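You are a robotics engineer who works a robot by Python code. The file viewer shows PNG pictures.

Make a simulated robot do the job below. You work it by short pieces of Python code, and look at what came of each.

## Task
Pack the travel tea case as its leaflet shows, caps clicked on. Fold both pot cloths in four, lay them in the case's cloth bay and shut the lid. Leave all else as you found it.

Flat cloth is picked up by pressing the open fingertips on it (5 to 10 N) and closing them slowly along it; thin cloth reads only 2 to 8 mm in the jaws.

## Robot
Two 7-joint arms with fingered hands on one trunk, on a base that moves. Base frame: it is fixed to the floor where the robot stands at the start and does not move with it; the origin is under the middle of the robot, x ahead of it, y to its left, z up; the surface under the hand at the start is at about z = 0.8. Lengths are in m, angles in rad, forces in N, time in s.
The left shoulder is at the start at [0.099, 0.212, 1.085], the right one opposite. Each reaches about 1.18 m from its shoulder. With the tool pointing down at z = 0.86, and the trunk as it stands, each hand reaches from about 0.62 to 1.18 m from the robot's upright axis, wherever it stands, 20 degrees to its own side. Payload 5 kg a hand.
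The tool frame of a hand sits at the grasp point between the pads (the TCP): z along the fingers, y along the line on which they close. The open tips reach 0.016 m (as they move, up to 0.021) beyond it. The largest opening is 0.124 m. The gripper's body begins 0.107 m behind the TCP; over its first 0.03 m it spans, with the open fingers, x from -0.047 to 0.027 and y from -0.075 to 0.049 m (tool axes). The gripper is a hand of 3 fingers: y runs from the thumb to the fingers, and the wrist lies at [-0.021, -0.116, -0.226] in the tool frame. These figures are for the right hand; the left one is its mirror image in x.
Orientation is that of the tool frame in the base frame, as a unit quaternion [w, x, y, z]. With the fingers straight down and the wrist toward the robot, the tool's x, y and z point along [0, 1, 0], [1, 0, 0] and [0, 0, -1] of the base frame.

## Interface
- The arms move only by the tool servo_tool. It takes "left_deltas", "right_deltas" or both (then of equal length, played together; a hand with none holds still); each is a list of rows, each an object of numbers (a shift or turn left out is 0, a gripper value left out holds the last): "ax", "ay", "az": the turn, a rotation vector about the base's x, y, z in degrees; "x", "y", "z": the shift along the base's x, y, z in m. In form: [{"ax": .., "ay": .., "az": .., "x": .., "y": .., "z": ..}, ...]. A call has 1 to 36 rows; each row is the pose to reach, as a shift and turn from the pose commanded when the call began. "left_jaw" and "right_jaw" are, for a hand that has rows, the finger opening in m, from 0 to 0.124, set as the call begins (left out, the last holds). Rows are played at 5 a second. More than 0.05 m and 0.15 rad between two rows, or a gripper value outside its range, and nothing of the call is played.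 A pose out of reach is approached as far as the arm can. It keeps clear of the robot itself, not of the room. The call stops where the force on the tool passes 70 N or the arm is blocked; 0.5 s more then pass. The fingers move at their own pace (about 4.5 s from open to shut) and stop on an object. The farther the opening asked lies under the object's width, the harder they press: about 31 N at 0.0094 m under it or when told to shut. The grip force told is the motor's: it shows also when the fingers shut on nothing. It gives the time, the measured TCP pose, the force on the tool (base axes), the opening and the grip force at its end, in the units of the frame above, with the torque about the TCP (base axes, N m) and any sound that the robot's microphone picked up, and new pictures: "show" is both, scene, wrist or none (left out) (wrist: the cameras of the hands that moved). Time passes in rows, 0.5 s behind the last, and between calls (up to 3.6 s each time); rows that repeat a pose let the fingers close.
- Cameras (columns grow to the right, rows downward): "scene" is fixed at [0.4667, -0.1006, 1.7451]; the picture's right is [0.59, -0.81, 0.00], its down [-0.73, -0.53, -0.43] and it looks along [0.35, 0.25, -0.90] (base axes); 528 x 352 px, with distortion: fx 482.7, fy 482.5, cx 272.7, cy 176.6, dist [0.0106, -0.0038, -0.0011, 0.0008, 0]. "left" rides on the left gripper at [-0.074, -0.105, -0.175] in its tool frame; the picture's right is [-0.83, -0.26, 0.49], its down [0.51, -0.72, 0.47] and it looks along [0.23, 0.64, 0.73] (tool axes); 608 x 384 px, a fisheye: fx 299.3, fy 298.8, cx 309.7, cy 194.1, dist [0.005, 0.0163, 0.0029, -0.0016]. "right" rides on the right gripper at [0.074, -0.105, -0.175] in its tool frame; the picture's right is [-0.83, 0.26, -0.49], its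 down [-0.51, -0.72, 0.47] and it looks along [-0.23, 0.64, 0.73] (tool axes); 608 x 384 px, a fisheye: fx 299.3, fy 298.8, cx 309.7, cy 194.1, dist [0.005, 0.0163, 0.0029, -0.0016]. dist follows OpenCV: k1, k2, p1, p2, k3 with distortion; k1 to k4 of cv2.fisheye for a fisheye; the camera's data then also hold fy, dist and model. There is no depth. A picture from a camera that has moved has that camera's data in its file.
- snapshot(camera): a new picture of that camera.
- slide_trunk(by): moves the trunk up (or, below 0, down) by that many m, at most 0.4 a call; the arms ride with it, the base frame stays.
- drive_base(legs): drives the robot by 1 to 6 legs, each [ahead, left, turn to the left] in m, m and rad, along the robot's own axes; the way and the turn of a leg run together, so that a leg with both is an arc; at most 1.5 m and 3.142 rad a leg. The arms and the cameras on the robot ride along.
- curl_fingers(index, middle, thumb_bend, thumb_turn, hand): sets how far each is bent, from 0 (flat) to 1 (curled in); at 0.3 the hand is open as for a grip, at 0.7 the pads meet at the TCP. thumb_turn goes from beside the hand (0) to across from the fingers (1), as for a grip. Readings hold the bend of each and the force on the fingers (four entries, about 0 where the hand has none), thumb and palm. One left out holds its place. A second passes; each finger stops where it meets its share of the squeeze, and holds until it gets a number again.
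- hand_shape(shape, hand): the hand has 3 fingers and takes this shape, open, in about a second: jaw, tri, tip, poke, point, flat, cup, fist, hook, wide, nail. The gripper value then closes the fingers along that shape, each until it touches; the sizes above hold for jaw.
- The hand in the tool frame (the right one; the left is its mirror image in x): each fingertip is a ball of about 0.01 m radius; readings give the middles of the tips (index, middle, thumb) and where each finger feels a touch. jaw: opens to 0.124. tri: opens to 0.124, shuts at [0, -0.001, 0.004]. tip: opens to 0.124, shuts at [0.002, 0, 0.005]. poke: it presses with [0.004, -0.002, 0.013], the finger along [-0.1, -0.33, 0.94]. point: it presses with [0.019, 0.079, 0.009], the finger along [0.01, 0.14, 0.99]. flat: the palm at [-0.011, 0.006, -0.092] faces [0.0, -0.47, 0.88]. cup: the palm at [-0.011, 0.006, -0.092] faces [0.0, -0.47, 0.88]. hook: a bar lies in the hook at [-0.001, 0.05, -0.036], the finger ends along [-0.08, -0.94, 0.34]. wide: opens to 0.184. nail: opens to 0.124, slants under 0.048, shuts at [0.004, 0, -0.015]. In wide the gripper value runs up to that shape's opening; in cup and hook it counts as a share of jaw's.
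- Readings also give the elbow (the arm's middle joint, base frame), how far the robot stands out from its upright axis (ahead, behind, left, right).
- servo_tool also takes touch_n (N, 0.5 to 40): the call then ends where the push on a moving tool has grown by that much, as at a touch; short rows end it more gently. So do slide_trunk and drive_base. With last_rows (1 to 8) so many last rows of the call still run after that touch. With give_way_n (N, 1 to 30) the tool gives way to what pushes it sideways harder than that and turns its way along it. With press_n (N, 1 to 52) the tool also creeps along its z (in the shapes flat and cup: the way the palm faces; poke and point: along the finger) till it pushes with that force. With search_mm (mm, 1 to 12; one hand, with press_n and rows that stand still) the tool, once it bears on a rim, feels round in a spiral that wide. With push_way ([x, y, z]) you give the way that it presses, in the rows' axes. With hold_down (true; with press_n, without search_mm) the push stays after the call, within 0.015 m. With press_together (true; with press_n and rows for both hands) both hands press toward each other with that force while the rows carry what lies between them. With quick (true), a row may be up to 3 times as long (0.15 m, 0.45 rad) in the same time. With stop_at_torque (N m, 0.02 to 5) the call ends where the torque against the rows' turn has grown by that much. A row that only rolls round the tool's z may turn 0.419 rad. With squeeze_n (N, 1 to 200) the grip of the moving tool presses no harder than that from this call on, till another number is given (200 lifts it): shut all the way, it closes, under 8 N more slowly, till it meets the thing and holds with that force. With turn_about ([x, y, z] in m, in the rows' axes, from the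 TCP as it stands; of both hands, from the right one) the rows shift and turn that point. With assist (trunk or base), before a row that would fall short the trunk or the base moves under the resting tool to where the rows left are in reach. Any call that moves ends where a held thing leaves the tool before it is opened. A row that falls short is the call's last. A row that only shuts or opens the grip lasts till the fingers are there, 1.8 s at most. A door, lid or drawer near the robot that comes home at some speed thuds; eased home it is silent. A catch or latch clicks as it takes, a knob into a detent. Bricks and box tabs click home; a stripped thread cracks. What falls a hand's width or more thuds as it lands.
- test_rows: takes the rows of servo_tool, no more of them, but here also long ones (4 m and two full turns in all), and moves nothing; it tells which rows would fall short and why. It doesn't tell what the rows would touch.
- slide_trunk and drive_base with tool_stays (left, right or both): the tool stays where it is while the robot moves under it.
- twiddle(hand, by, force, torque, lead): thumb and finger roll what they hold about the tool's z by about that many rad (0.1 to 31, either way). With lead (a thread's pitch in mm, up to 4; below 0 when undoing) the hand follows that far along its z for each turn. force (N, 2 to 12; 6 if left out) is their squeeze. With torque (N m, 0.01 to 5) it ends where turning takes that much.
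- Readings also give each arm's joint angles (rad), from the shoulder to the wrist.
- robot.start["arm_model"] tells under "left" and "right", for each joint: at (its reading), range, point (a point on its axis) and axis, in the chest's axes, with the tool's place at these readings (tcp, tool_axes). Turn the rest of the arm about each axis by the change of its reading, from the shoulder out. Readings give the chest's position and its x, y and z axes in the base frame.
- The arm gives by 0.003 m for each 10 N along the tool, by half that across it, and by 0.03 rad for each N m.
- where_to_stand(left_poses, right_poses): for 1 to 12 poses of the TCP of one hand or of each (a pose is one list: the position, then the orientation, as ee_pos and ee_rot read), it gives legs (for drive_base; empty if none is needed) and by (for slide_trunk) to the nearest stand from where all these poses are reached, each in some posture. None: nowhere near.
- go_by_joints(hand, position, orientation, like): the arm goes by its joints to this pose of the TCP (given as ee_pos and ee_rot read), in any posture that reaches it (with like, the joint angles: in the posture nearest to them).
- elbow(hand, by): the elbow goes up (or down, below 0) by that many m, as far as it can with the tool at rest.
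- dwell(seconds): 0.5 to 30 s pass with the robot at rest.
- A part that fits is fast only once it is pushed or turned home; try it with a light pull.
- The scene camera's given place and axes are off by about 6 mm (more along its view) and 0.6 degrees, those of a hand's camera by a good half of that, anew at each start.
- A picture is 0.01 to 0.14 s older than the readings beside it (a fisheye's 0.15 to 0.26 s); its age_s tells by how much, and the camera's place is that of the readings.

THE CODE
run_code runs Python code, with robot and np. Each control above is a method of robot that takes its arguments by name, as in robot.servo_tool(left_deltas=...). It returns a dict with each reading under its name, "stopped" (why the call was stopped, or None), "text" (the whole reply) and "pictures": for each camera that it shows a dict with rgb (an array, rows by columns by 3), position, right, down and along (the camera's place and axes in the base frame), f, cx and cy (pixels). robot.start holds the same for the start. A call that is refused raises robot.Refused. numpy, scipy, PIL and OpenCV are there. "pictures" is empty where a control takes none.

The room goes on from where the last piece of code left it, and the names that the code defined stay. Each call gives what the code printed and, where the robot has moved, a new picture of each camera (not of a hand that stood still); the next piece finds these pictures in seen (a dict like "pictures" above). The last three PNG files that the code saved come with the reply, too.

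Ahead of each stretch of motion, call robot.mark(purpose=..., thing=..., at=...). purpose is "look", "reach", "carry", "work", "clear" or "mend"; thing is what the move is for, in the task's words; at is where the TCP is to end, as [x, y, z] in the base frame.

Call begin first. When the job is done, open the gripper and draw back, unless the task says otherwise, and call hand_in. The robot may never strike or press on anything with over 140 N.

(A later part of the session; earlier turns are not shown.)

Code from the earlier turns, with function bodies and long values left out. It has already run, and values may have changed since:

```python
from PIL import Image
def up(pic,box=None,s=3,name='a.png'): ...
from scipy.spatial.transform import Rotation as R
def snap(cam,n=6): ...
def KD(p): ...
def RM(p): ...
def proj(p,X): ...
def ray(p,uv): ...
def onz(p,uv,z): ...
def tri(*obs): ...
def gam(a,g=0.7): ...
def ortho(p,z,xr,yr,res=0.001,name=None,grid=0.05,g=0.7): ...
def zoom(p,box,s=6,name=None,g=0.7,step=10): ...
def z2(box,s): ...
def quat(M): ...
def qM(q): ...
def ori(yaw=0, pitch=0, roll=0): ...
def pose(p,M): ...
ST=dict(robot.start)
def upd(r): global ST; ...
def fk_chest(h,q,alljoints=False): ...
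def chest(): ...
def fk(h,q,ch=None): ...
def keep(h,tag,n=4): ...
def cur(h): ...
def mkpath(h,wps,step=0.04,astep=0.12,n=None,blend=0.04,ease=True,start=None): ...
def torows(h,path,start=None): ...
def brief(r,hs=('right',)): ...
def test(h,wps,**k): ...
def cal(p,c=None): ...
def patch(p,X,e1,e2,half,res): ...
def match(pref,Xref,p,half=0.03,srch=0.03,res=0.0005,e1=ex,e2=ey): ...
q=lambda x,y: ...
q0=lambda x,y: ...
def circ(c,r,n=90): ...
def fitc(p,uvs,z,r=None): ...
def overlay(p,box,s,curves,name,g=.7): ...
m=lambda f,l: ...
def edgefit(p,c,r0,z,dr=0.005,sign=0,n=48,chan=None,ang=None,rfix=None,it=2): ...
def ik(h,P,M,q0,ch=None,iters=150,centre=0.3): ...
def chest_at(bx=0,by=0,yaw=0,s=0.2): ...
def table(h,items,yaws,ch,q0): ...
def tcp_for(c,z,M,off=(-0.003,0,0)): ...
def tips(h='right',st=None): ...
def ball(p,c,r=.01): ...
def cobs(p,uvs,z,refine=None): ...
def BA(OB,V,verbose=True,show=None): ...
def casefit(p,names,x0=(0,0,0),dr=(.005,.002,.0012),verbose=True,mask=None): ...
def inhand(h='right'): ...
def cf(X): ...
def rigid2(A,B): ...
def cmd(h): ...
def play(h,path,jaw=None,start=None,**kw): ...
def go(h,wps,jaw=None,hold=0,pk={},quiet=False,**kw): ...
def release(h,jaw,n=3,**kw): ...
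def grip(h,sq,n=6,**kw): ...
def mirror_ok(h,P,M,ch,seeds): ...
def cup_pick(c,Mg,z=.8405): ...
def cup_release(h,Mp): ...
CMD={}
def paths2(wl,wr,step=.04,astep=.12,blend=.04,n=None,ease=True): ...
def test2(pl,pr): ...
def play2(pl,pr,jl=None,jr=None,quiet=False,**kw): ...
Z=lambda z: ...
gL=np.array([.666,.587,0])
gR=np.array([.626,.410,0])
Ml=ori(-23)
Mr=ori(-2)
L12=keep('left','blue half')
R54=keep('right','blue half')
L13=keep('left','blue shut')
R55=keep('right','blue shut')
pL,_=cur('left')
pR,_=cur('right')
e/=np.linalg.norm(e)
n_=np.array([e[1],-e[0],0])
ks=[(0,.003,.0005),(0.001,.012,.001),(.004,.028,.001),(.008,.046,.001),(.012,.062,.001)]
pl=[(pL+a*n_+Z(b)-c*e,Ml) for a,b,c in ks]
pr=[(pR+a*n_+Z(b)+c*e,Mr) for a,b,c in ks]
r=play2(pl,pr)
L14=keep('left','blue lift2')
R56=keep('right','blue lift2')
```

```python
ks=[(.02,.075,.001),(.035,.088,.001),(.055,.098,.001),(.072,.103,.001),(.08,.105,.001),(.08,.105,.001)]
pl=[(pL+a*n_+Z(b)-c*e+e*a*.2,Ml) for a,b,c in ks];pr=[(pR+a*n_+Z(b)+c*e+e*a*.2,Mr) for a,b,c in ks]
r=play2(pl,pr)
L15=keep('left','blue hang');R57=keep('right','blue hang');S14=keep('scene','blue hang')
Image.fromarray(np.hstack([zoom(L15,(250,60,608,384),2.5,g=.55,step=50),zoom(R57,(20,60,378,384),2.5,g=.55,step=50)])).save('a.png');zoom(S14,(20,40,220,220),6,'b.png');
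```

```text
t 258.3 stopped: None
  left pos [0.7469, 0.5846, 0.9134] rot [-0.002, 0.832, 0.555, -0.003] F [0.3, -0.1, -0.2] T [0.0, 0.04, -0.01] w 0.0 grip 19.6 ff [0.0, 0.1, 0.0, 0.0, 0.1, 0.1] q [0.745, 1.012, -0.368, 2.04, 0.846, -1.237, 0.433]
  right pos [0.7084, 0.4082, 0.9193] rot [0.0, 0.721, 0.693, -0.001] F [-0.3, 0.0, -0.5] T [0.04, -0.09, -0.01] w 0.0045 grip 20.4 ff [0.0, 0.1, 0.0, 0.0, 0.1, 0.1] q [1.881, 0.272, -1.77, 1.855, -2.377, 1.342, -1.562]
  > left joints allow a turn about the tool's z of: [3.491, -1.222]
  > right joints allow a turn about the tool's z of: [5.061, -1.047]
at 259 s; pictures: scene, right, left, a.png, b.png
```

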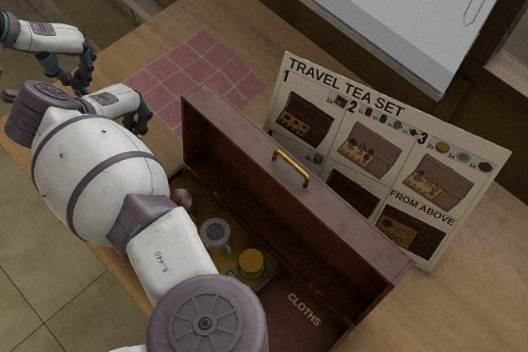

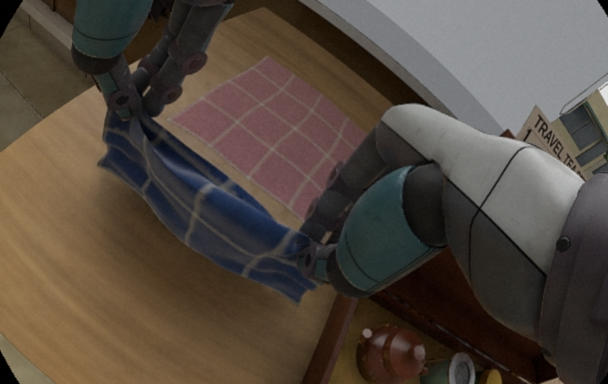

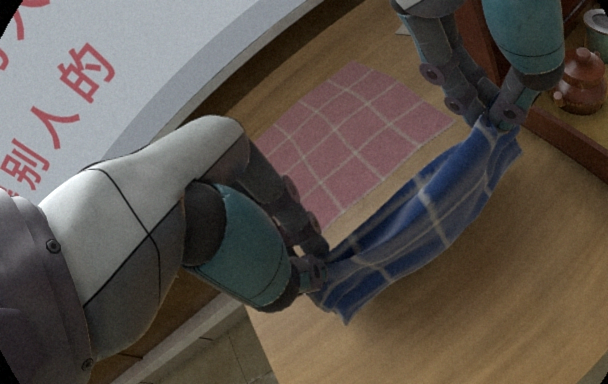

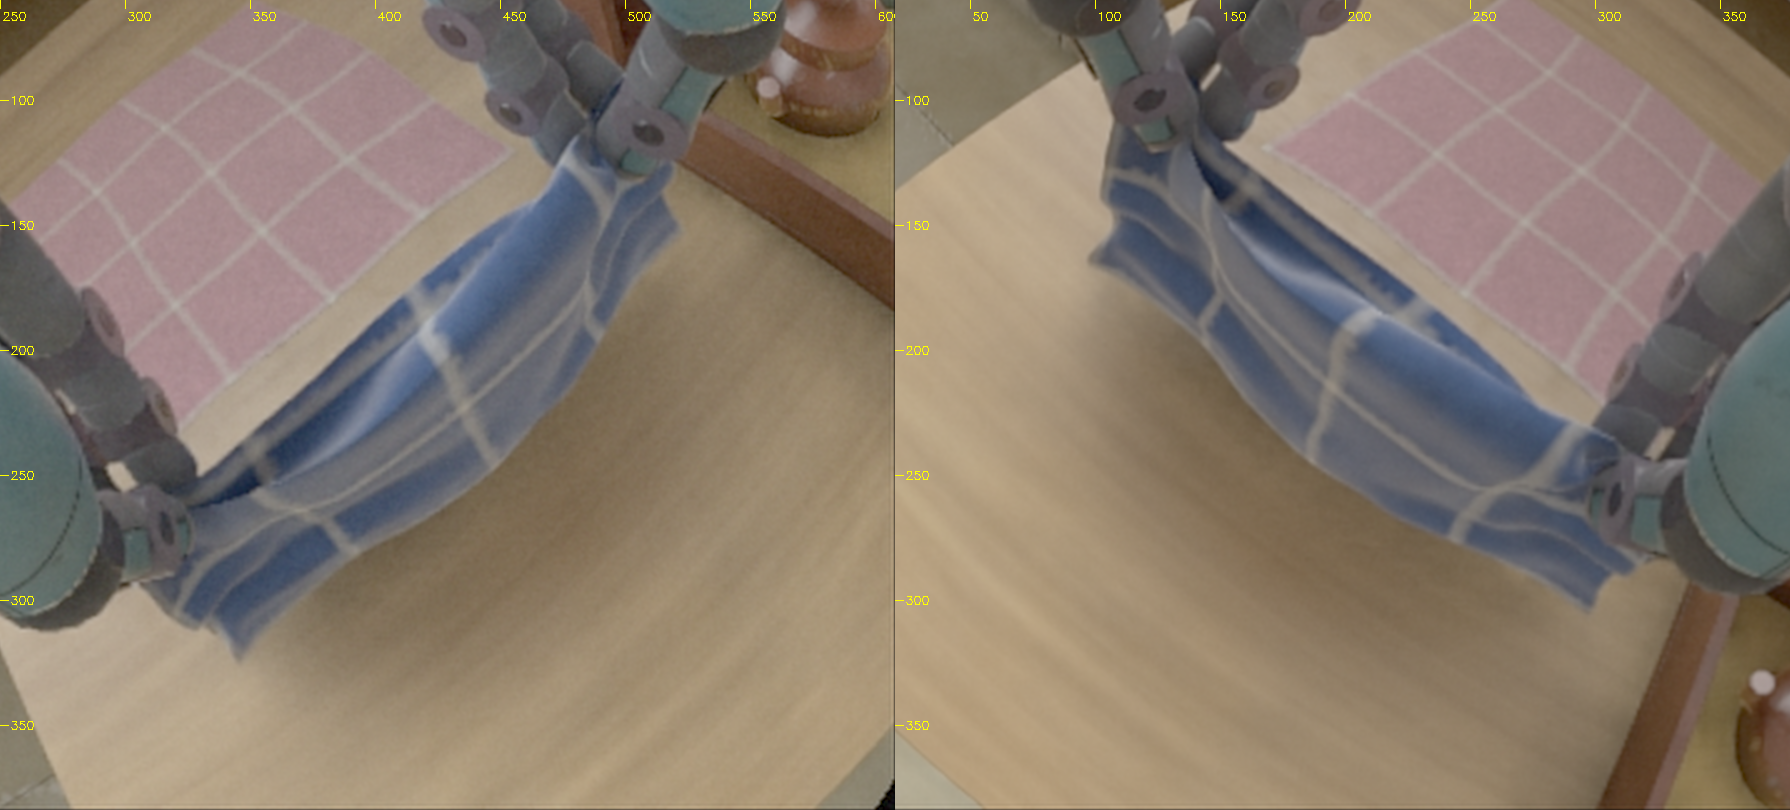

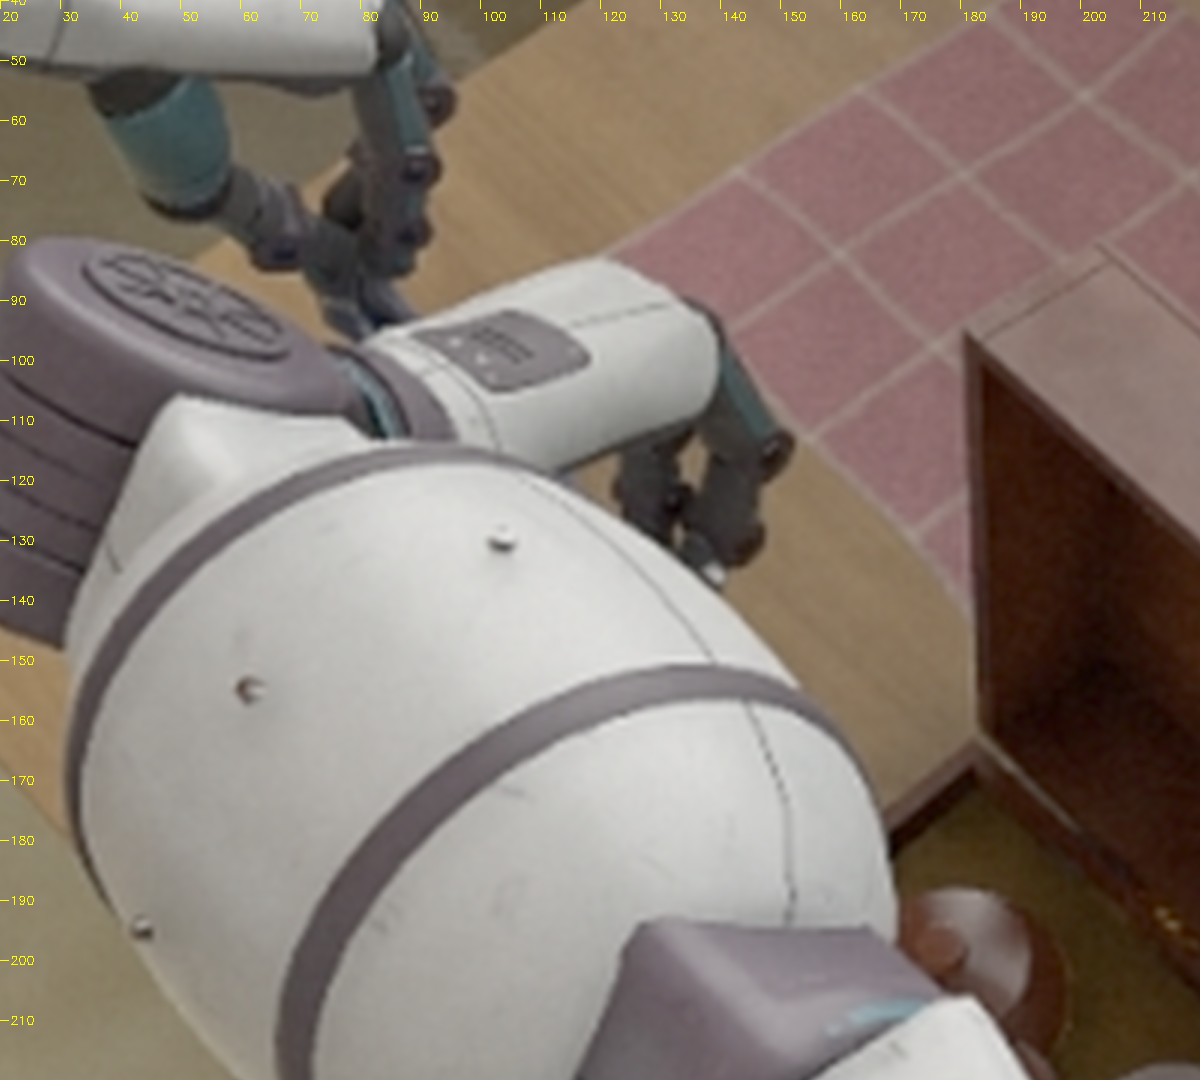

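```python
import inspect
print(CMD); print(ST if len(str(ST))<3000 else list(ST.keys()))
from PIL import Image
for c in ['scene','left','right']:
    s=robot.snapshot(camera=c)
    p=s['pictures'][c] if 'pictures' in s else s
    Image.fromarray(p['rgb']).resize((p['rgb'].shape[1]*2,p['rgb'].shape[0]*2),Image.BICUBIC).save(f'now_{c}.png')
```

```text
{'left': (array([0.74723487, 0.58419532, 0.9153    ]), array([[ 0.39073113,  0.92050485,  0.        ],
       [ 0.92050485, -0.39073113,  0.        ],
       [ 0.        ,  0.        , -1.        ]])), 'right': (array([0.70737816, 0.40884558, 0.9208    ]), array([[ 0.0348995 ,  0.99939083,  0.        ],
       [ 0.99939083, -0.0348995 ,  0.        ],
       [ 0.        ,  0.        , -1.        ]]))}
['stopped', 'text', 'time_s', 'left_ee_pos', 'left_ee_rot', 'left_contact_force', 'left_ft_torque', 'left_width', 'left_grip_force', 'left_shape', 'left_bend', 'left_finger forces', 'left_fingertips', 'left_joint angles', 'left_elbow', 'right_ee_pos', 'right_ee_rot', 'right_contact_force', 'right_ft_torque', 'right_width', 'right_grip_force', 'right_shape', 'right_bend', 'right_finger forces', 'right_fingertips', 'right_joint angles', 'right_elbow', 'trunk travel left (down, up)', 'robot x, y, heading', 'stands out', 'chest position', 'chest axes', 'pictures', 'arm_model', "right joints allow a turn about the tool's z of", 'left_mean force', 'right_mean force', 'right_touch', 'stopped in row 7 (right hand)', 'stopped in row 5 (right hand)', 'stopped in row 8 (right hand)', 'heard', 'stopped in row 6 (right hand)', 'stopped in row 10 (right hand)', "left joints allow a turn about the tool's z of", 'left_touch', 'stopped in row 9 (left hand)']
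at 259 s; pictures: now_scene.png, now_left.png, now_right.png
```

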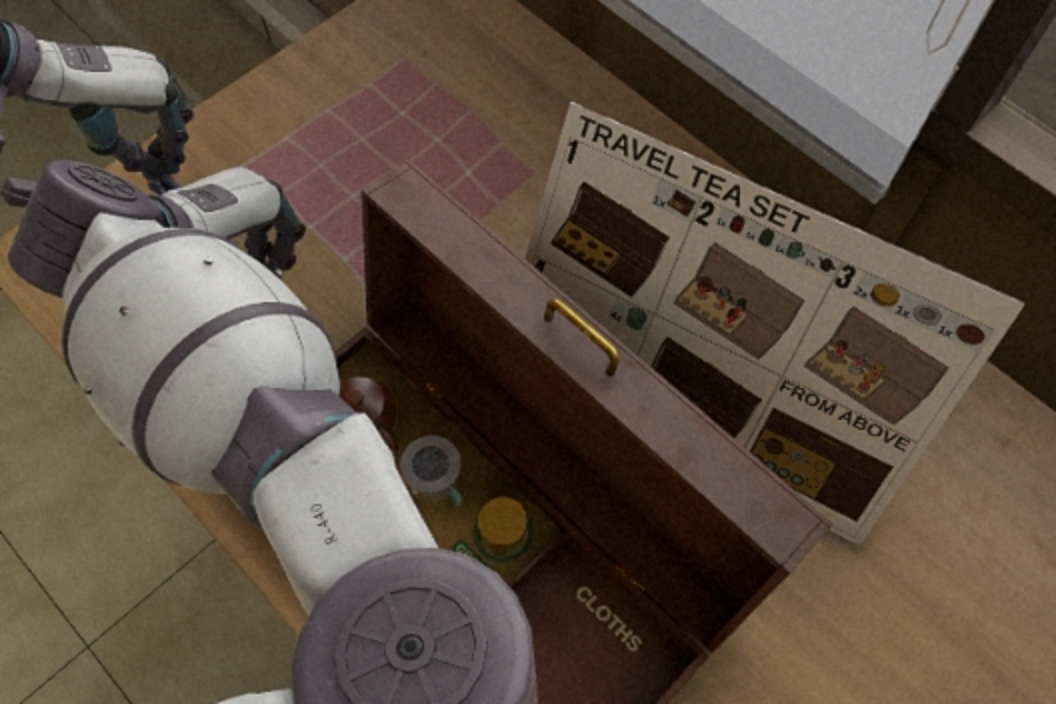

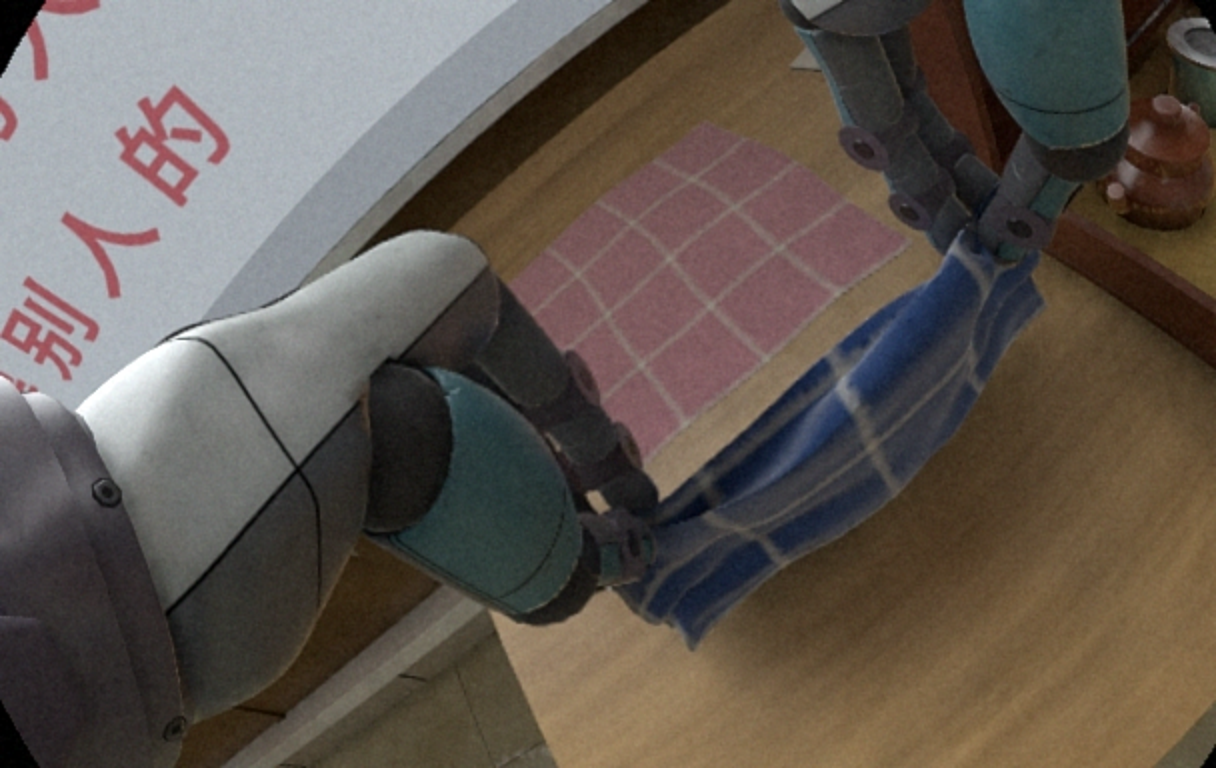

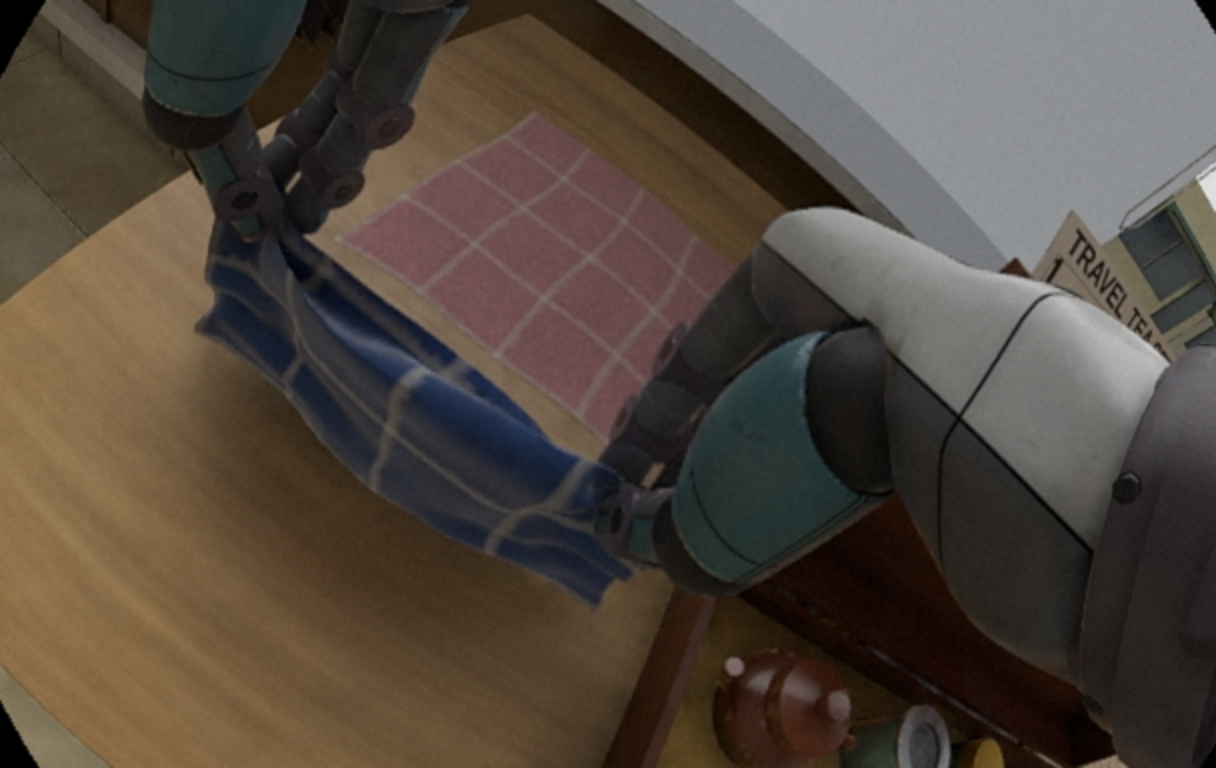

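```python
L0=cmd('left')[0].copy();R0=cmd('right')[0].copy()
print(e,n_,ST['chest position'],ST['left_elbow'],ST['right_elbow'])
def Rp(deg,ax): return R.from_rotvec(np.radians(deg)*np.array(ax)).as_matrix()
e3=np.array([e[0],e[1],0.]);n3=np.array([n_[0],n_[1],0.])
def lay(dback,dz,pitch):
    Q=Rp(-pitch,e3)
    return (L0-dback*n3+Z(dz),Q@ori(-23)),(R0-dback*n3+Z(dz),Q@ori(-2))
print(lay(0,0,30)[0][1][:,2])
for pit in (0,15,30):
    w=[lay(0.015,-0.022,pit*.2),lay(0.05,-0.034,pit*.5),lay(0.115,-0.09,pit)]
    pl,pr=paths2([a for a,b in w],[b for a,b in w],step=0.012,blend=0.015)
    test2(pl,pr); print(pl[-1][0],pr[-1][0])
pl_=keep('left','hang');pr_=keep('right','hang')
```

```text
[ 0.22164488  0.97512745 -0.        ] [ 0.97512745 -0.22164488  0.        ] [0.0702, 0.3709, 1.291] [0.3299, 0.94, 1.0448] [0.4831, -0.0291, 1.2329]
[ 0.48756373 -0.11082244 -0.8660254 ]
15 ['every row is in reach', 'left fingertips at the last pose, as now bent (base frame): [[0.638, 0.6, 0.819], [0.643, 0.623, 0.821], [0.625, 0.614, 0.821]]']
[0.63509521 0.60968448 0.8253    ] [0.5952385  0.43433474 0.8308    ]
15 ['every row is in reach', 'left fingertips at the last pose, as now bent (base frame): [[0.639, 0.6, 0.821], [0.643, 0.623, 0.823], [0.626, 0.614, 0.819]]']
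[0.63509521 0.60968448 0.8253    ] [0.5952385  0.43433474 0.8308    ]
15 ['every row is in reach', 'left fingertips at the last pose, as now bent (base frame): [[0.639, 0.6, 0.822], [0.643, 0.623, 0.824], [0.628, 0.614, 0.816]]']
[0.63509521 0.60968448 0.8253    ] [0.5952385  0.43433474 0.8308    ]
at 259 s; pictures: scene
```

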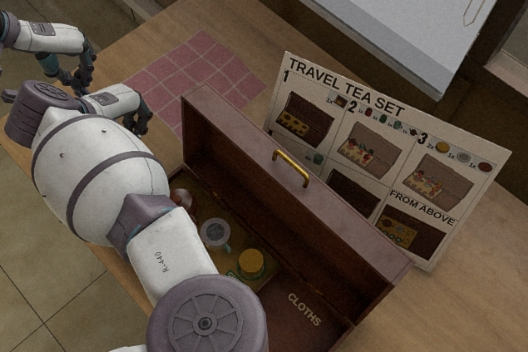

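```python
robot.mark(purpose='work',thing='blue pot cloth',at=[0.60,0.434,0.83])
w=[lay(0.012,-0.022,5),lay(0.055,-0.040,14)]
pl,pr=paths2([a for a,b in w],[b for a,b in w],step=0.012,blend=0.015)
r=play2(pl,pr)
a=keep('left','lay1');b=keep('right','lay1')
zoom(a,(250,90,580,384),3,'a.png',step=0);zoom(b,(40,90,370,384),3,'b.png',step=0);
```

```text
t 260.9 stopped: None
  left pos [0.6941, 0.5966, 0.8729] rot [0.085, 0.827, 0.549, 0.081] F [0.3, 0.0, -0.1] T [-0.02, 0.06, -0.04] w 0.0 grip 20.1 ff [0.0, 0.1, 0.0, 0.0, 0.1, 0.0] q [0.314, 1.087, -0.19, 2.208, 0.536, -0.887, 0.593]
  right pos [0.6541, 0.4201, 0.8785] rot [0.103, 0.715, 0.689, 0.064] F [0.0, -0.1, -0.1] T [0.05, -0.02, 0.03] w 0.0045 grip 20.3 ff [0.1, 0.0, 0.0, 0.0, 0.0, 0.0] q [1.815, 0.229, -1.911, 2.012, -2.751, 1.524, -1.33]
  > left joints allow a turn about the tool's z of: [3.84, -1.222]
  > right joints allow a turn about the tool's z of: [5.411, -1.745]
at 261 s; pictures: scene, right, left, a.png, b.png
```

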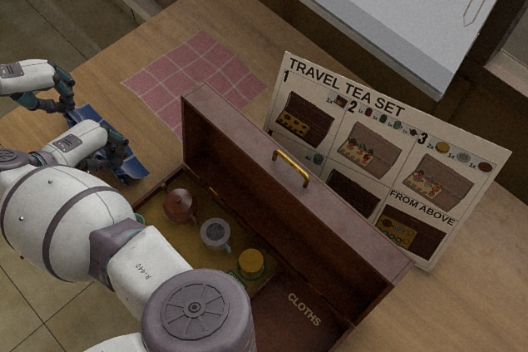

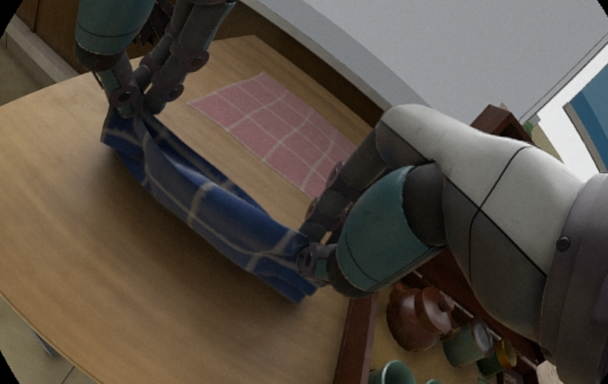

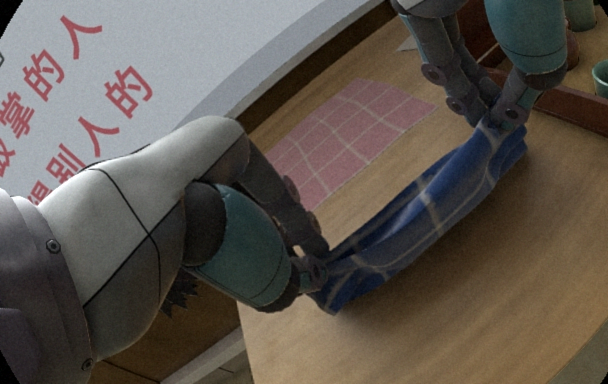

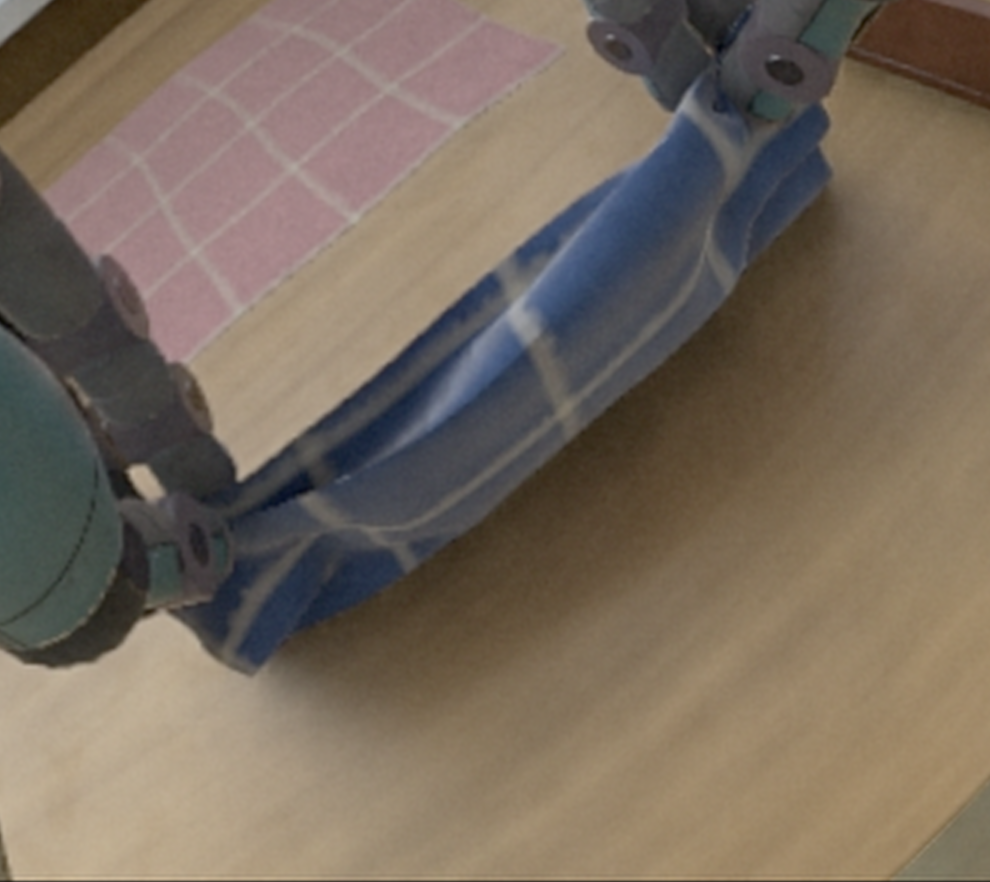

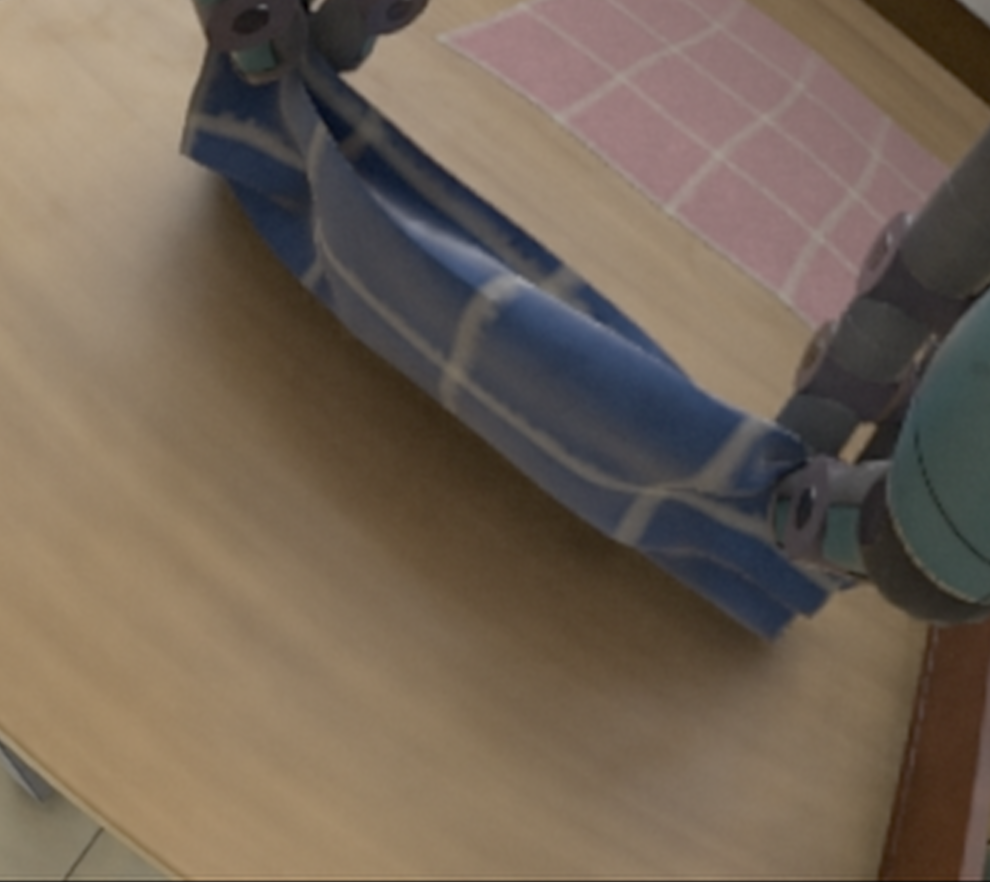

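```python
w=[lay(0.10,-0.075,25),lay(0.125,-0.090,30)]
pl,pr=paths2([a for a,b in w],[b for a,b in w],step=0.014,blend=0.015)
r=play2(pl,pr)
a=keep('left','lay2');b=keep('right','lay2')
zoom(a,(250,90,580,384),3,'a.png',step=0);zoom(b,(40,90,370,384),3,'b.png',step=0);
s=keep('scene','lay2');zoom(s,(0,60,200,260),4,'c.png',step=0);
```

```text
t 263.2 stopped: None
  left pos [0.6263, 0.612, 0.8236] rot [0.186, 0.805, 0.535, 0.176] F [0.0, -1.2, -0.6] T [-0.05, -0.02, -0.03] w 0.0 grip 19.4 ff [0.0, 0.0, 0.0, 0.0, 0.0, 0.1] q [-0.15, 0.848, 0.058, 2.265, 0.075, -0.515, 0.637]
  right pos [0.587, 0.4357, 0.8295] rot [0.218, 0.696, 0.669, 0.14] F [0.4, 1.3, -0.3] T [0.01, -0.03, 0.01] w 0.0032 grip 19.7 ff [0.0, 0.0, 0.0, 0.0, 0.0, 0.0] q [1.96, -0.099, -2.349, 2.061, -2.857, 1.77, -0.801]
  > left joints allow a turn about the tool's z of: [0.698, -1.047]
  > right joints allow a turn about the tool's z of: [5.061, -0.349]
at 263 s; pictures: scene, right, left, a.png, b.png, c.png
```

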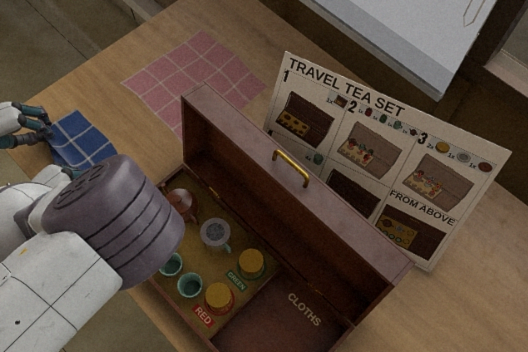

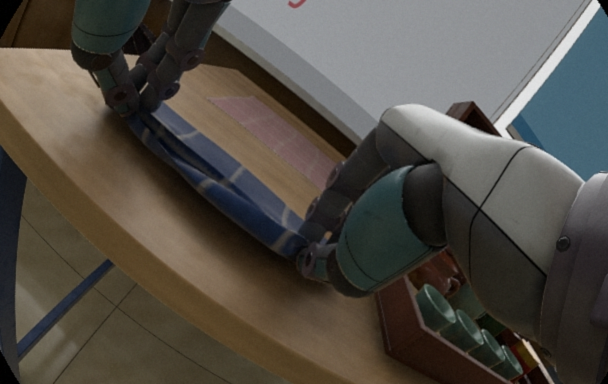

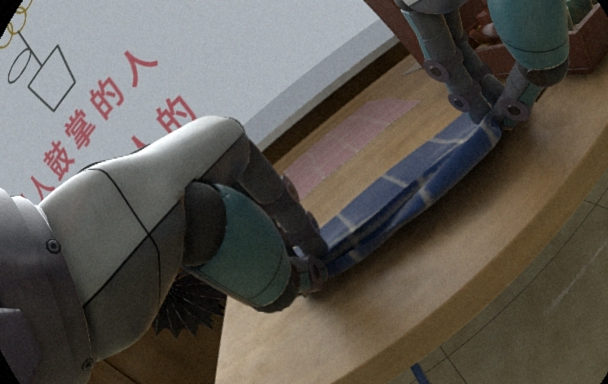

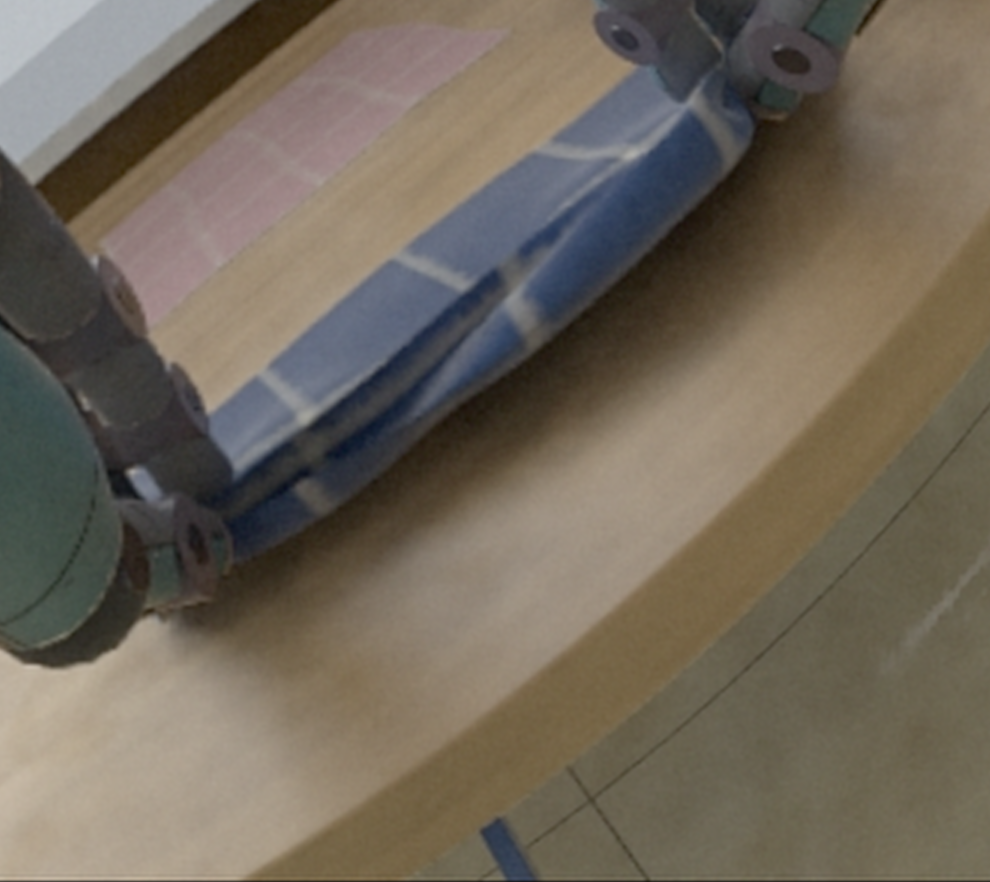

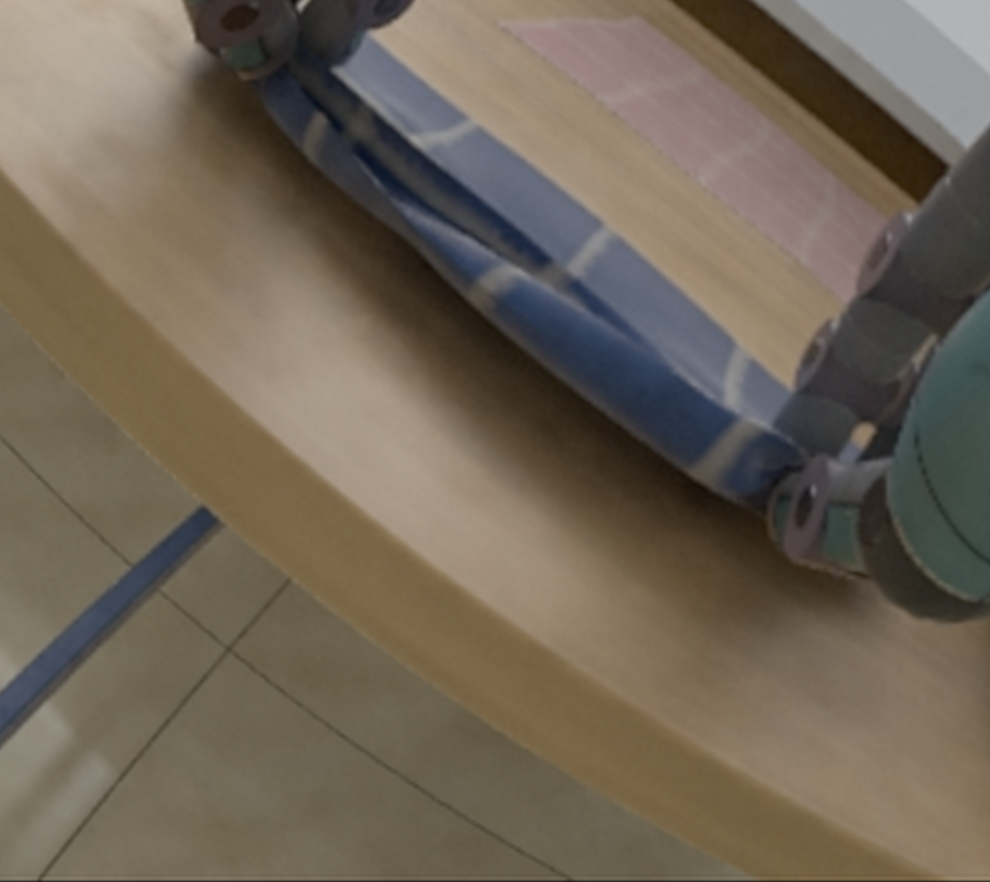

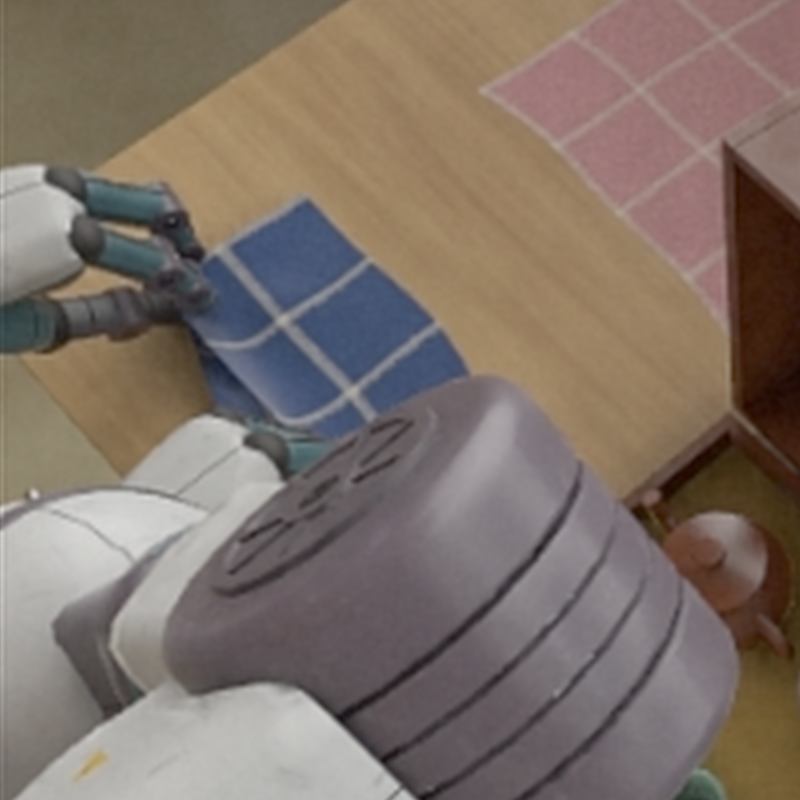

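```python
robot.mark(purpose='clear',thing='blue pot cloth',at=[0.575,0.42,0.90])
l,rr=cmd('left'),cmd('right')
r=play2([(l[0]+Z(.002),l[1])]*2+[(l[0]+Z(.003),l[1])],[(rr[0]+Z(.002),rr[1])]*2+[(rr[0]+Z(.003),rr[1])],0.028,0.028,quiet=True)
print(r['left_width'],r['right_width'],r['stopped'])
w1=lay(0.145,-0.062,27)
wl=[w1[0],(np.array([0.635,0.66,0.93]),ori(-35,5))]
wr=[w1[1],(np.array([0.60,0.43,0.93]),ori(15,5))]
pl,pr=paths2(wl,wr,step=0.025,blend=0.02)
if test2(pl,pr):
    r=play2(pl,pr,0.05,0.05)
a=keep('left','lay3');b=keep('right','lay3');s=keep('scene','lay3')
ortho(cal(a),0.798,(0.52,0.80),(0.34,0.70),0.0005,'a.png');ortho(cal(b),0.803,(0.52,0.80),(0.34,0.70),0.0005,'b.png');zoom(s,(0,60,200,260),4,'c.png',step=0);
```

```text
0.0266 0.0275 None
8 ['every row is in reach', 'left fingertips at the last pose, as now bent (base frame): [[0.649, 0.64, 0.925], [0.664, 0.659, 0.925], [0.615, 0.674, 0.922]]']
t 266.5 stopped: None
  left pos [0.6349, 0.6604, 0.9281] rot [0.038, 0.886, 0.461, 0.02] F [0.4, -0.2, -0.3] T [0.02, 0.06, -0.01] w 0.047 grip 0.1 ff [0.1, 0.1, 0.0, 0.1, 0.0, 0.1] q [-0.471, 1.435, 0.576, 2.243, 1.098, -0.681, 0.314]
  right pos [0.6006, 0.4297, 0.9293] rot [0.027, 0.608, 0.793, 0.034] F [0.1, 0.3, -0.2] T [-0.02, -0.03, -0.04] w 0.0477 grip 0.0 ff [0.1, 0.0, 0.0, 0.0, 0.1, 0.0] q [2.159, 0.237, -2.079, 2.152, -2.501, 1.126, -1.328]
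  > left joints allow a turn about the tool's z of: [3.491, -2.269]
  > right joints allow a turn about the tool's z of: [5.76, -1.745]
at 266 s; pictures: scene, right, left, a.png, b.png, c.png
```

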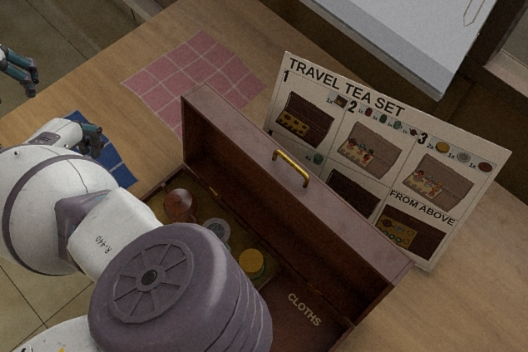

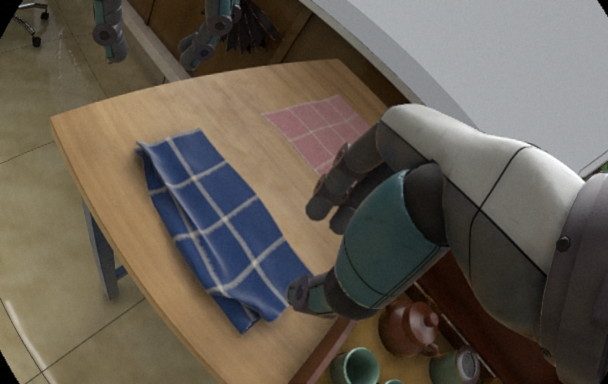

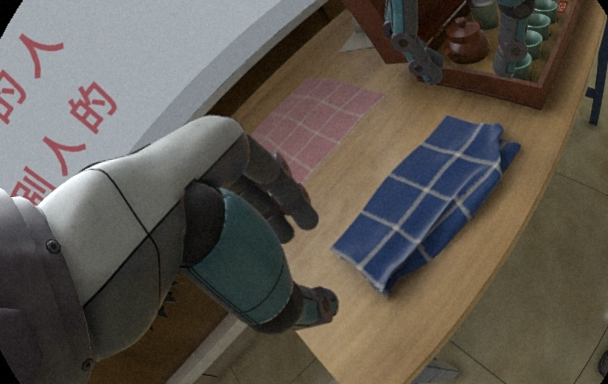

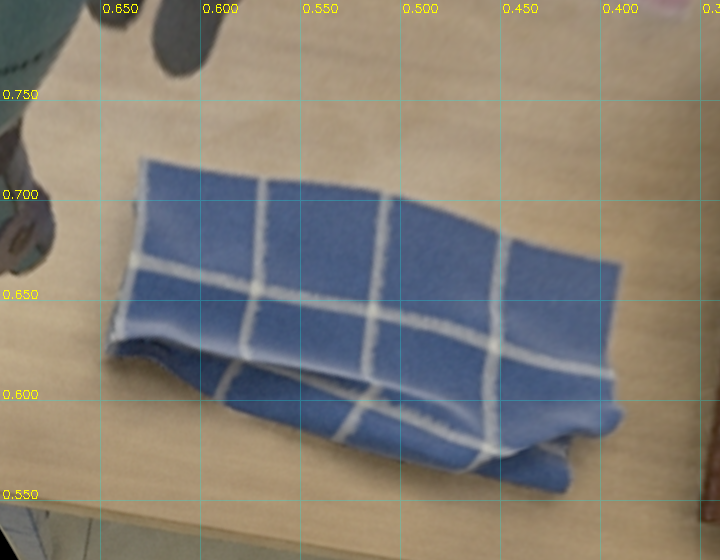

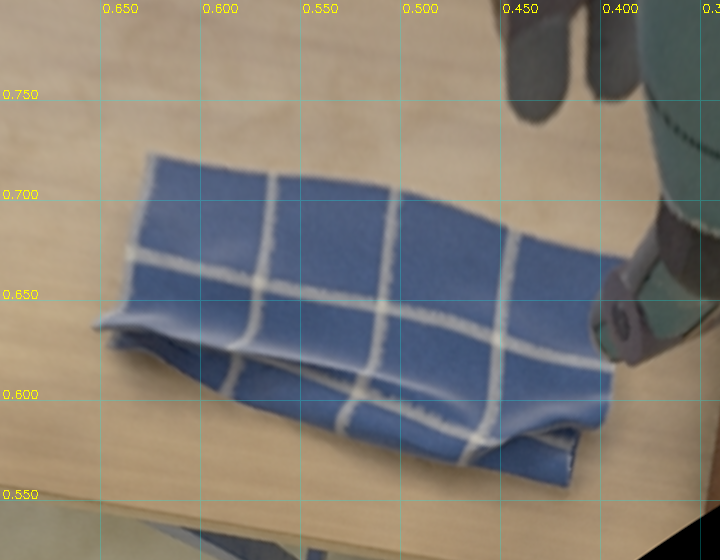

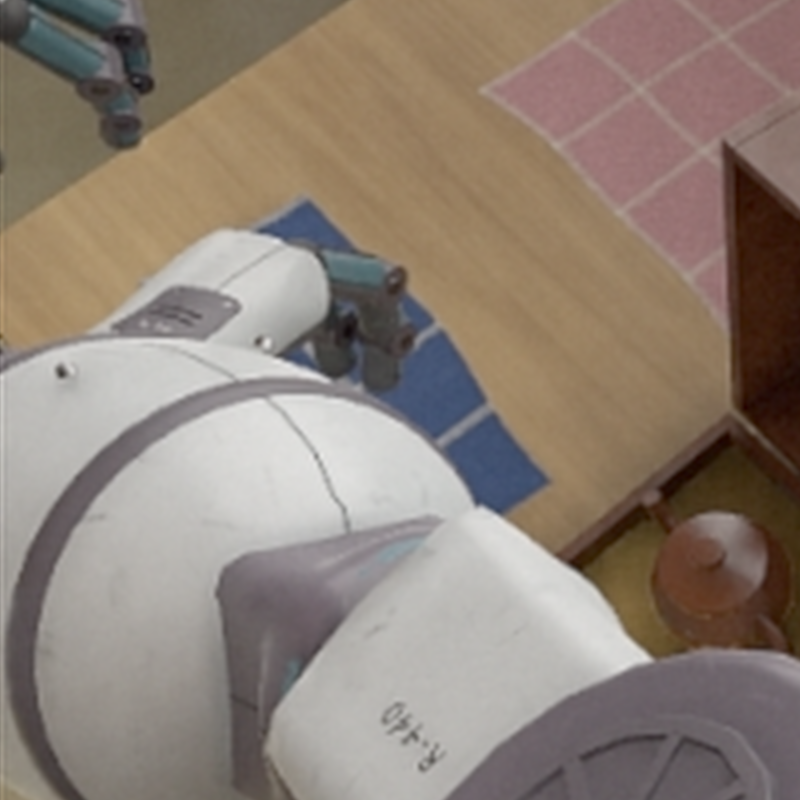

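```python
cB=np.array([0.639,0.514,0.0]);MB=ori(80)
robot.mark(purpose='reach',thing='blue pot cloth',at=[0.639,0.514,0.83])
wr=[(cB+np.array([-0.005,-0.012,0.885]),ori(72)),(cB+Z(0.836),MB)]
wl=[(np.array([0.66,0.715,0.93]),ori(-40,3))]
pl,pr=paths2(wl,wr,step=0.03,astep=0.125,blend=0.03)
if test2(pl,pr):
    r=play2(pl,pr,None,0.07)
print(ST['right_elbow'],tips('right'))
a=keep('left','p2');b=keep('right','p2')
zoom(a,(250,60,580,354),3,'a.png',step=0);zoom(b,(140,110,440,384),3,'b.png',step=0);
```

```text
12 ['every row is in reach', 'left fingertips at the last pose, as now bent (base frame): [[0.681, 0.687, 0.925], [0.697, 0.704, 0.925], [0.634, 0.738, 0.922]]']
t 269.4 stopped: None
  left pos [0.6608, 0.715, 0.9281] rot [0.023, 0.905, 0.425, 0.011] F [-0.1, -0.1, 0.0] T [0.01, 0.0, 0.01] w 0.047 grip 0.0 ff [0.0, 0.0, 0.0, 0.1, 0.1, 0.1] q [-0.504, 1.424, 0.66, 2.096, 1.41, -0.703, -0.073]
  right pos [0.6401, 0.5133, 0.8342] rot [0.0, 0.088, 0.996, -0.002] F [-0.5, -0.1, 0.0] T [0.03, -0.09, -0.06] w 0.0675 grip 0.1 ff [0.0, 0.0, 0.1, 0.0, 0.0, 0.1] q [2.342, -0.194, -2.555, 1.649, -2.255, -0.166, -2.117]
  > left joints allow a turn about the tool's z of: [3.142, -2.618]
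  > right joints allow a turn about the tool's z of: [6.283, 0.0]
[0.5042, 0.1793, 1.4208] [[0.63917363 0.55884695 0.82881878]
 [0.66327248 0.55557035 0.82872335]
 [0.63163241 0.46745775 0.83008563]]
at 269 s; pictures: scene, right, left, a.png, b.png
```

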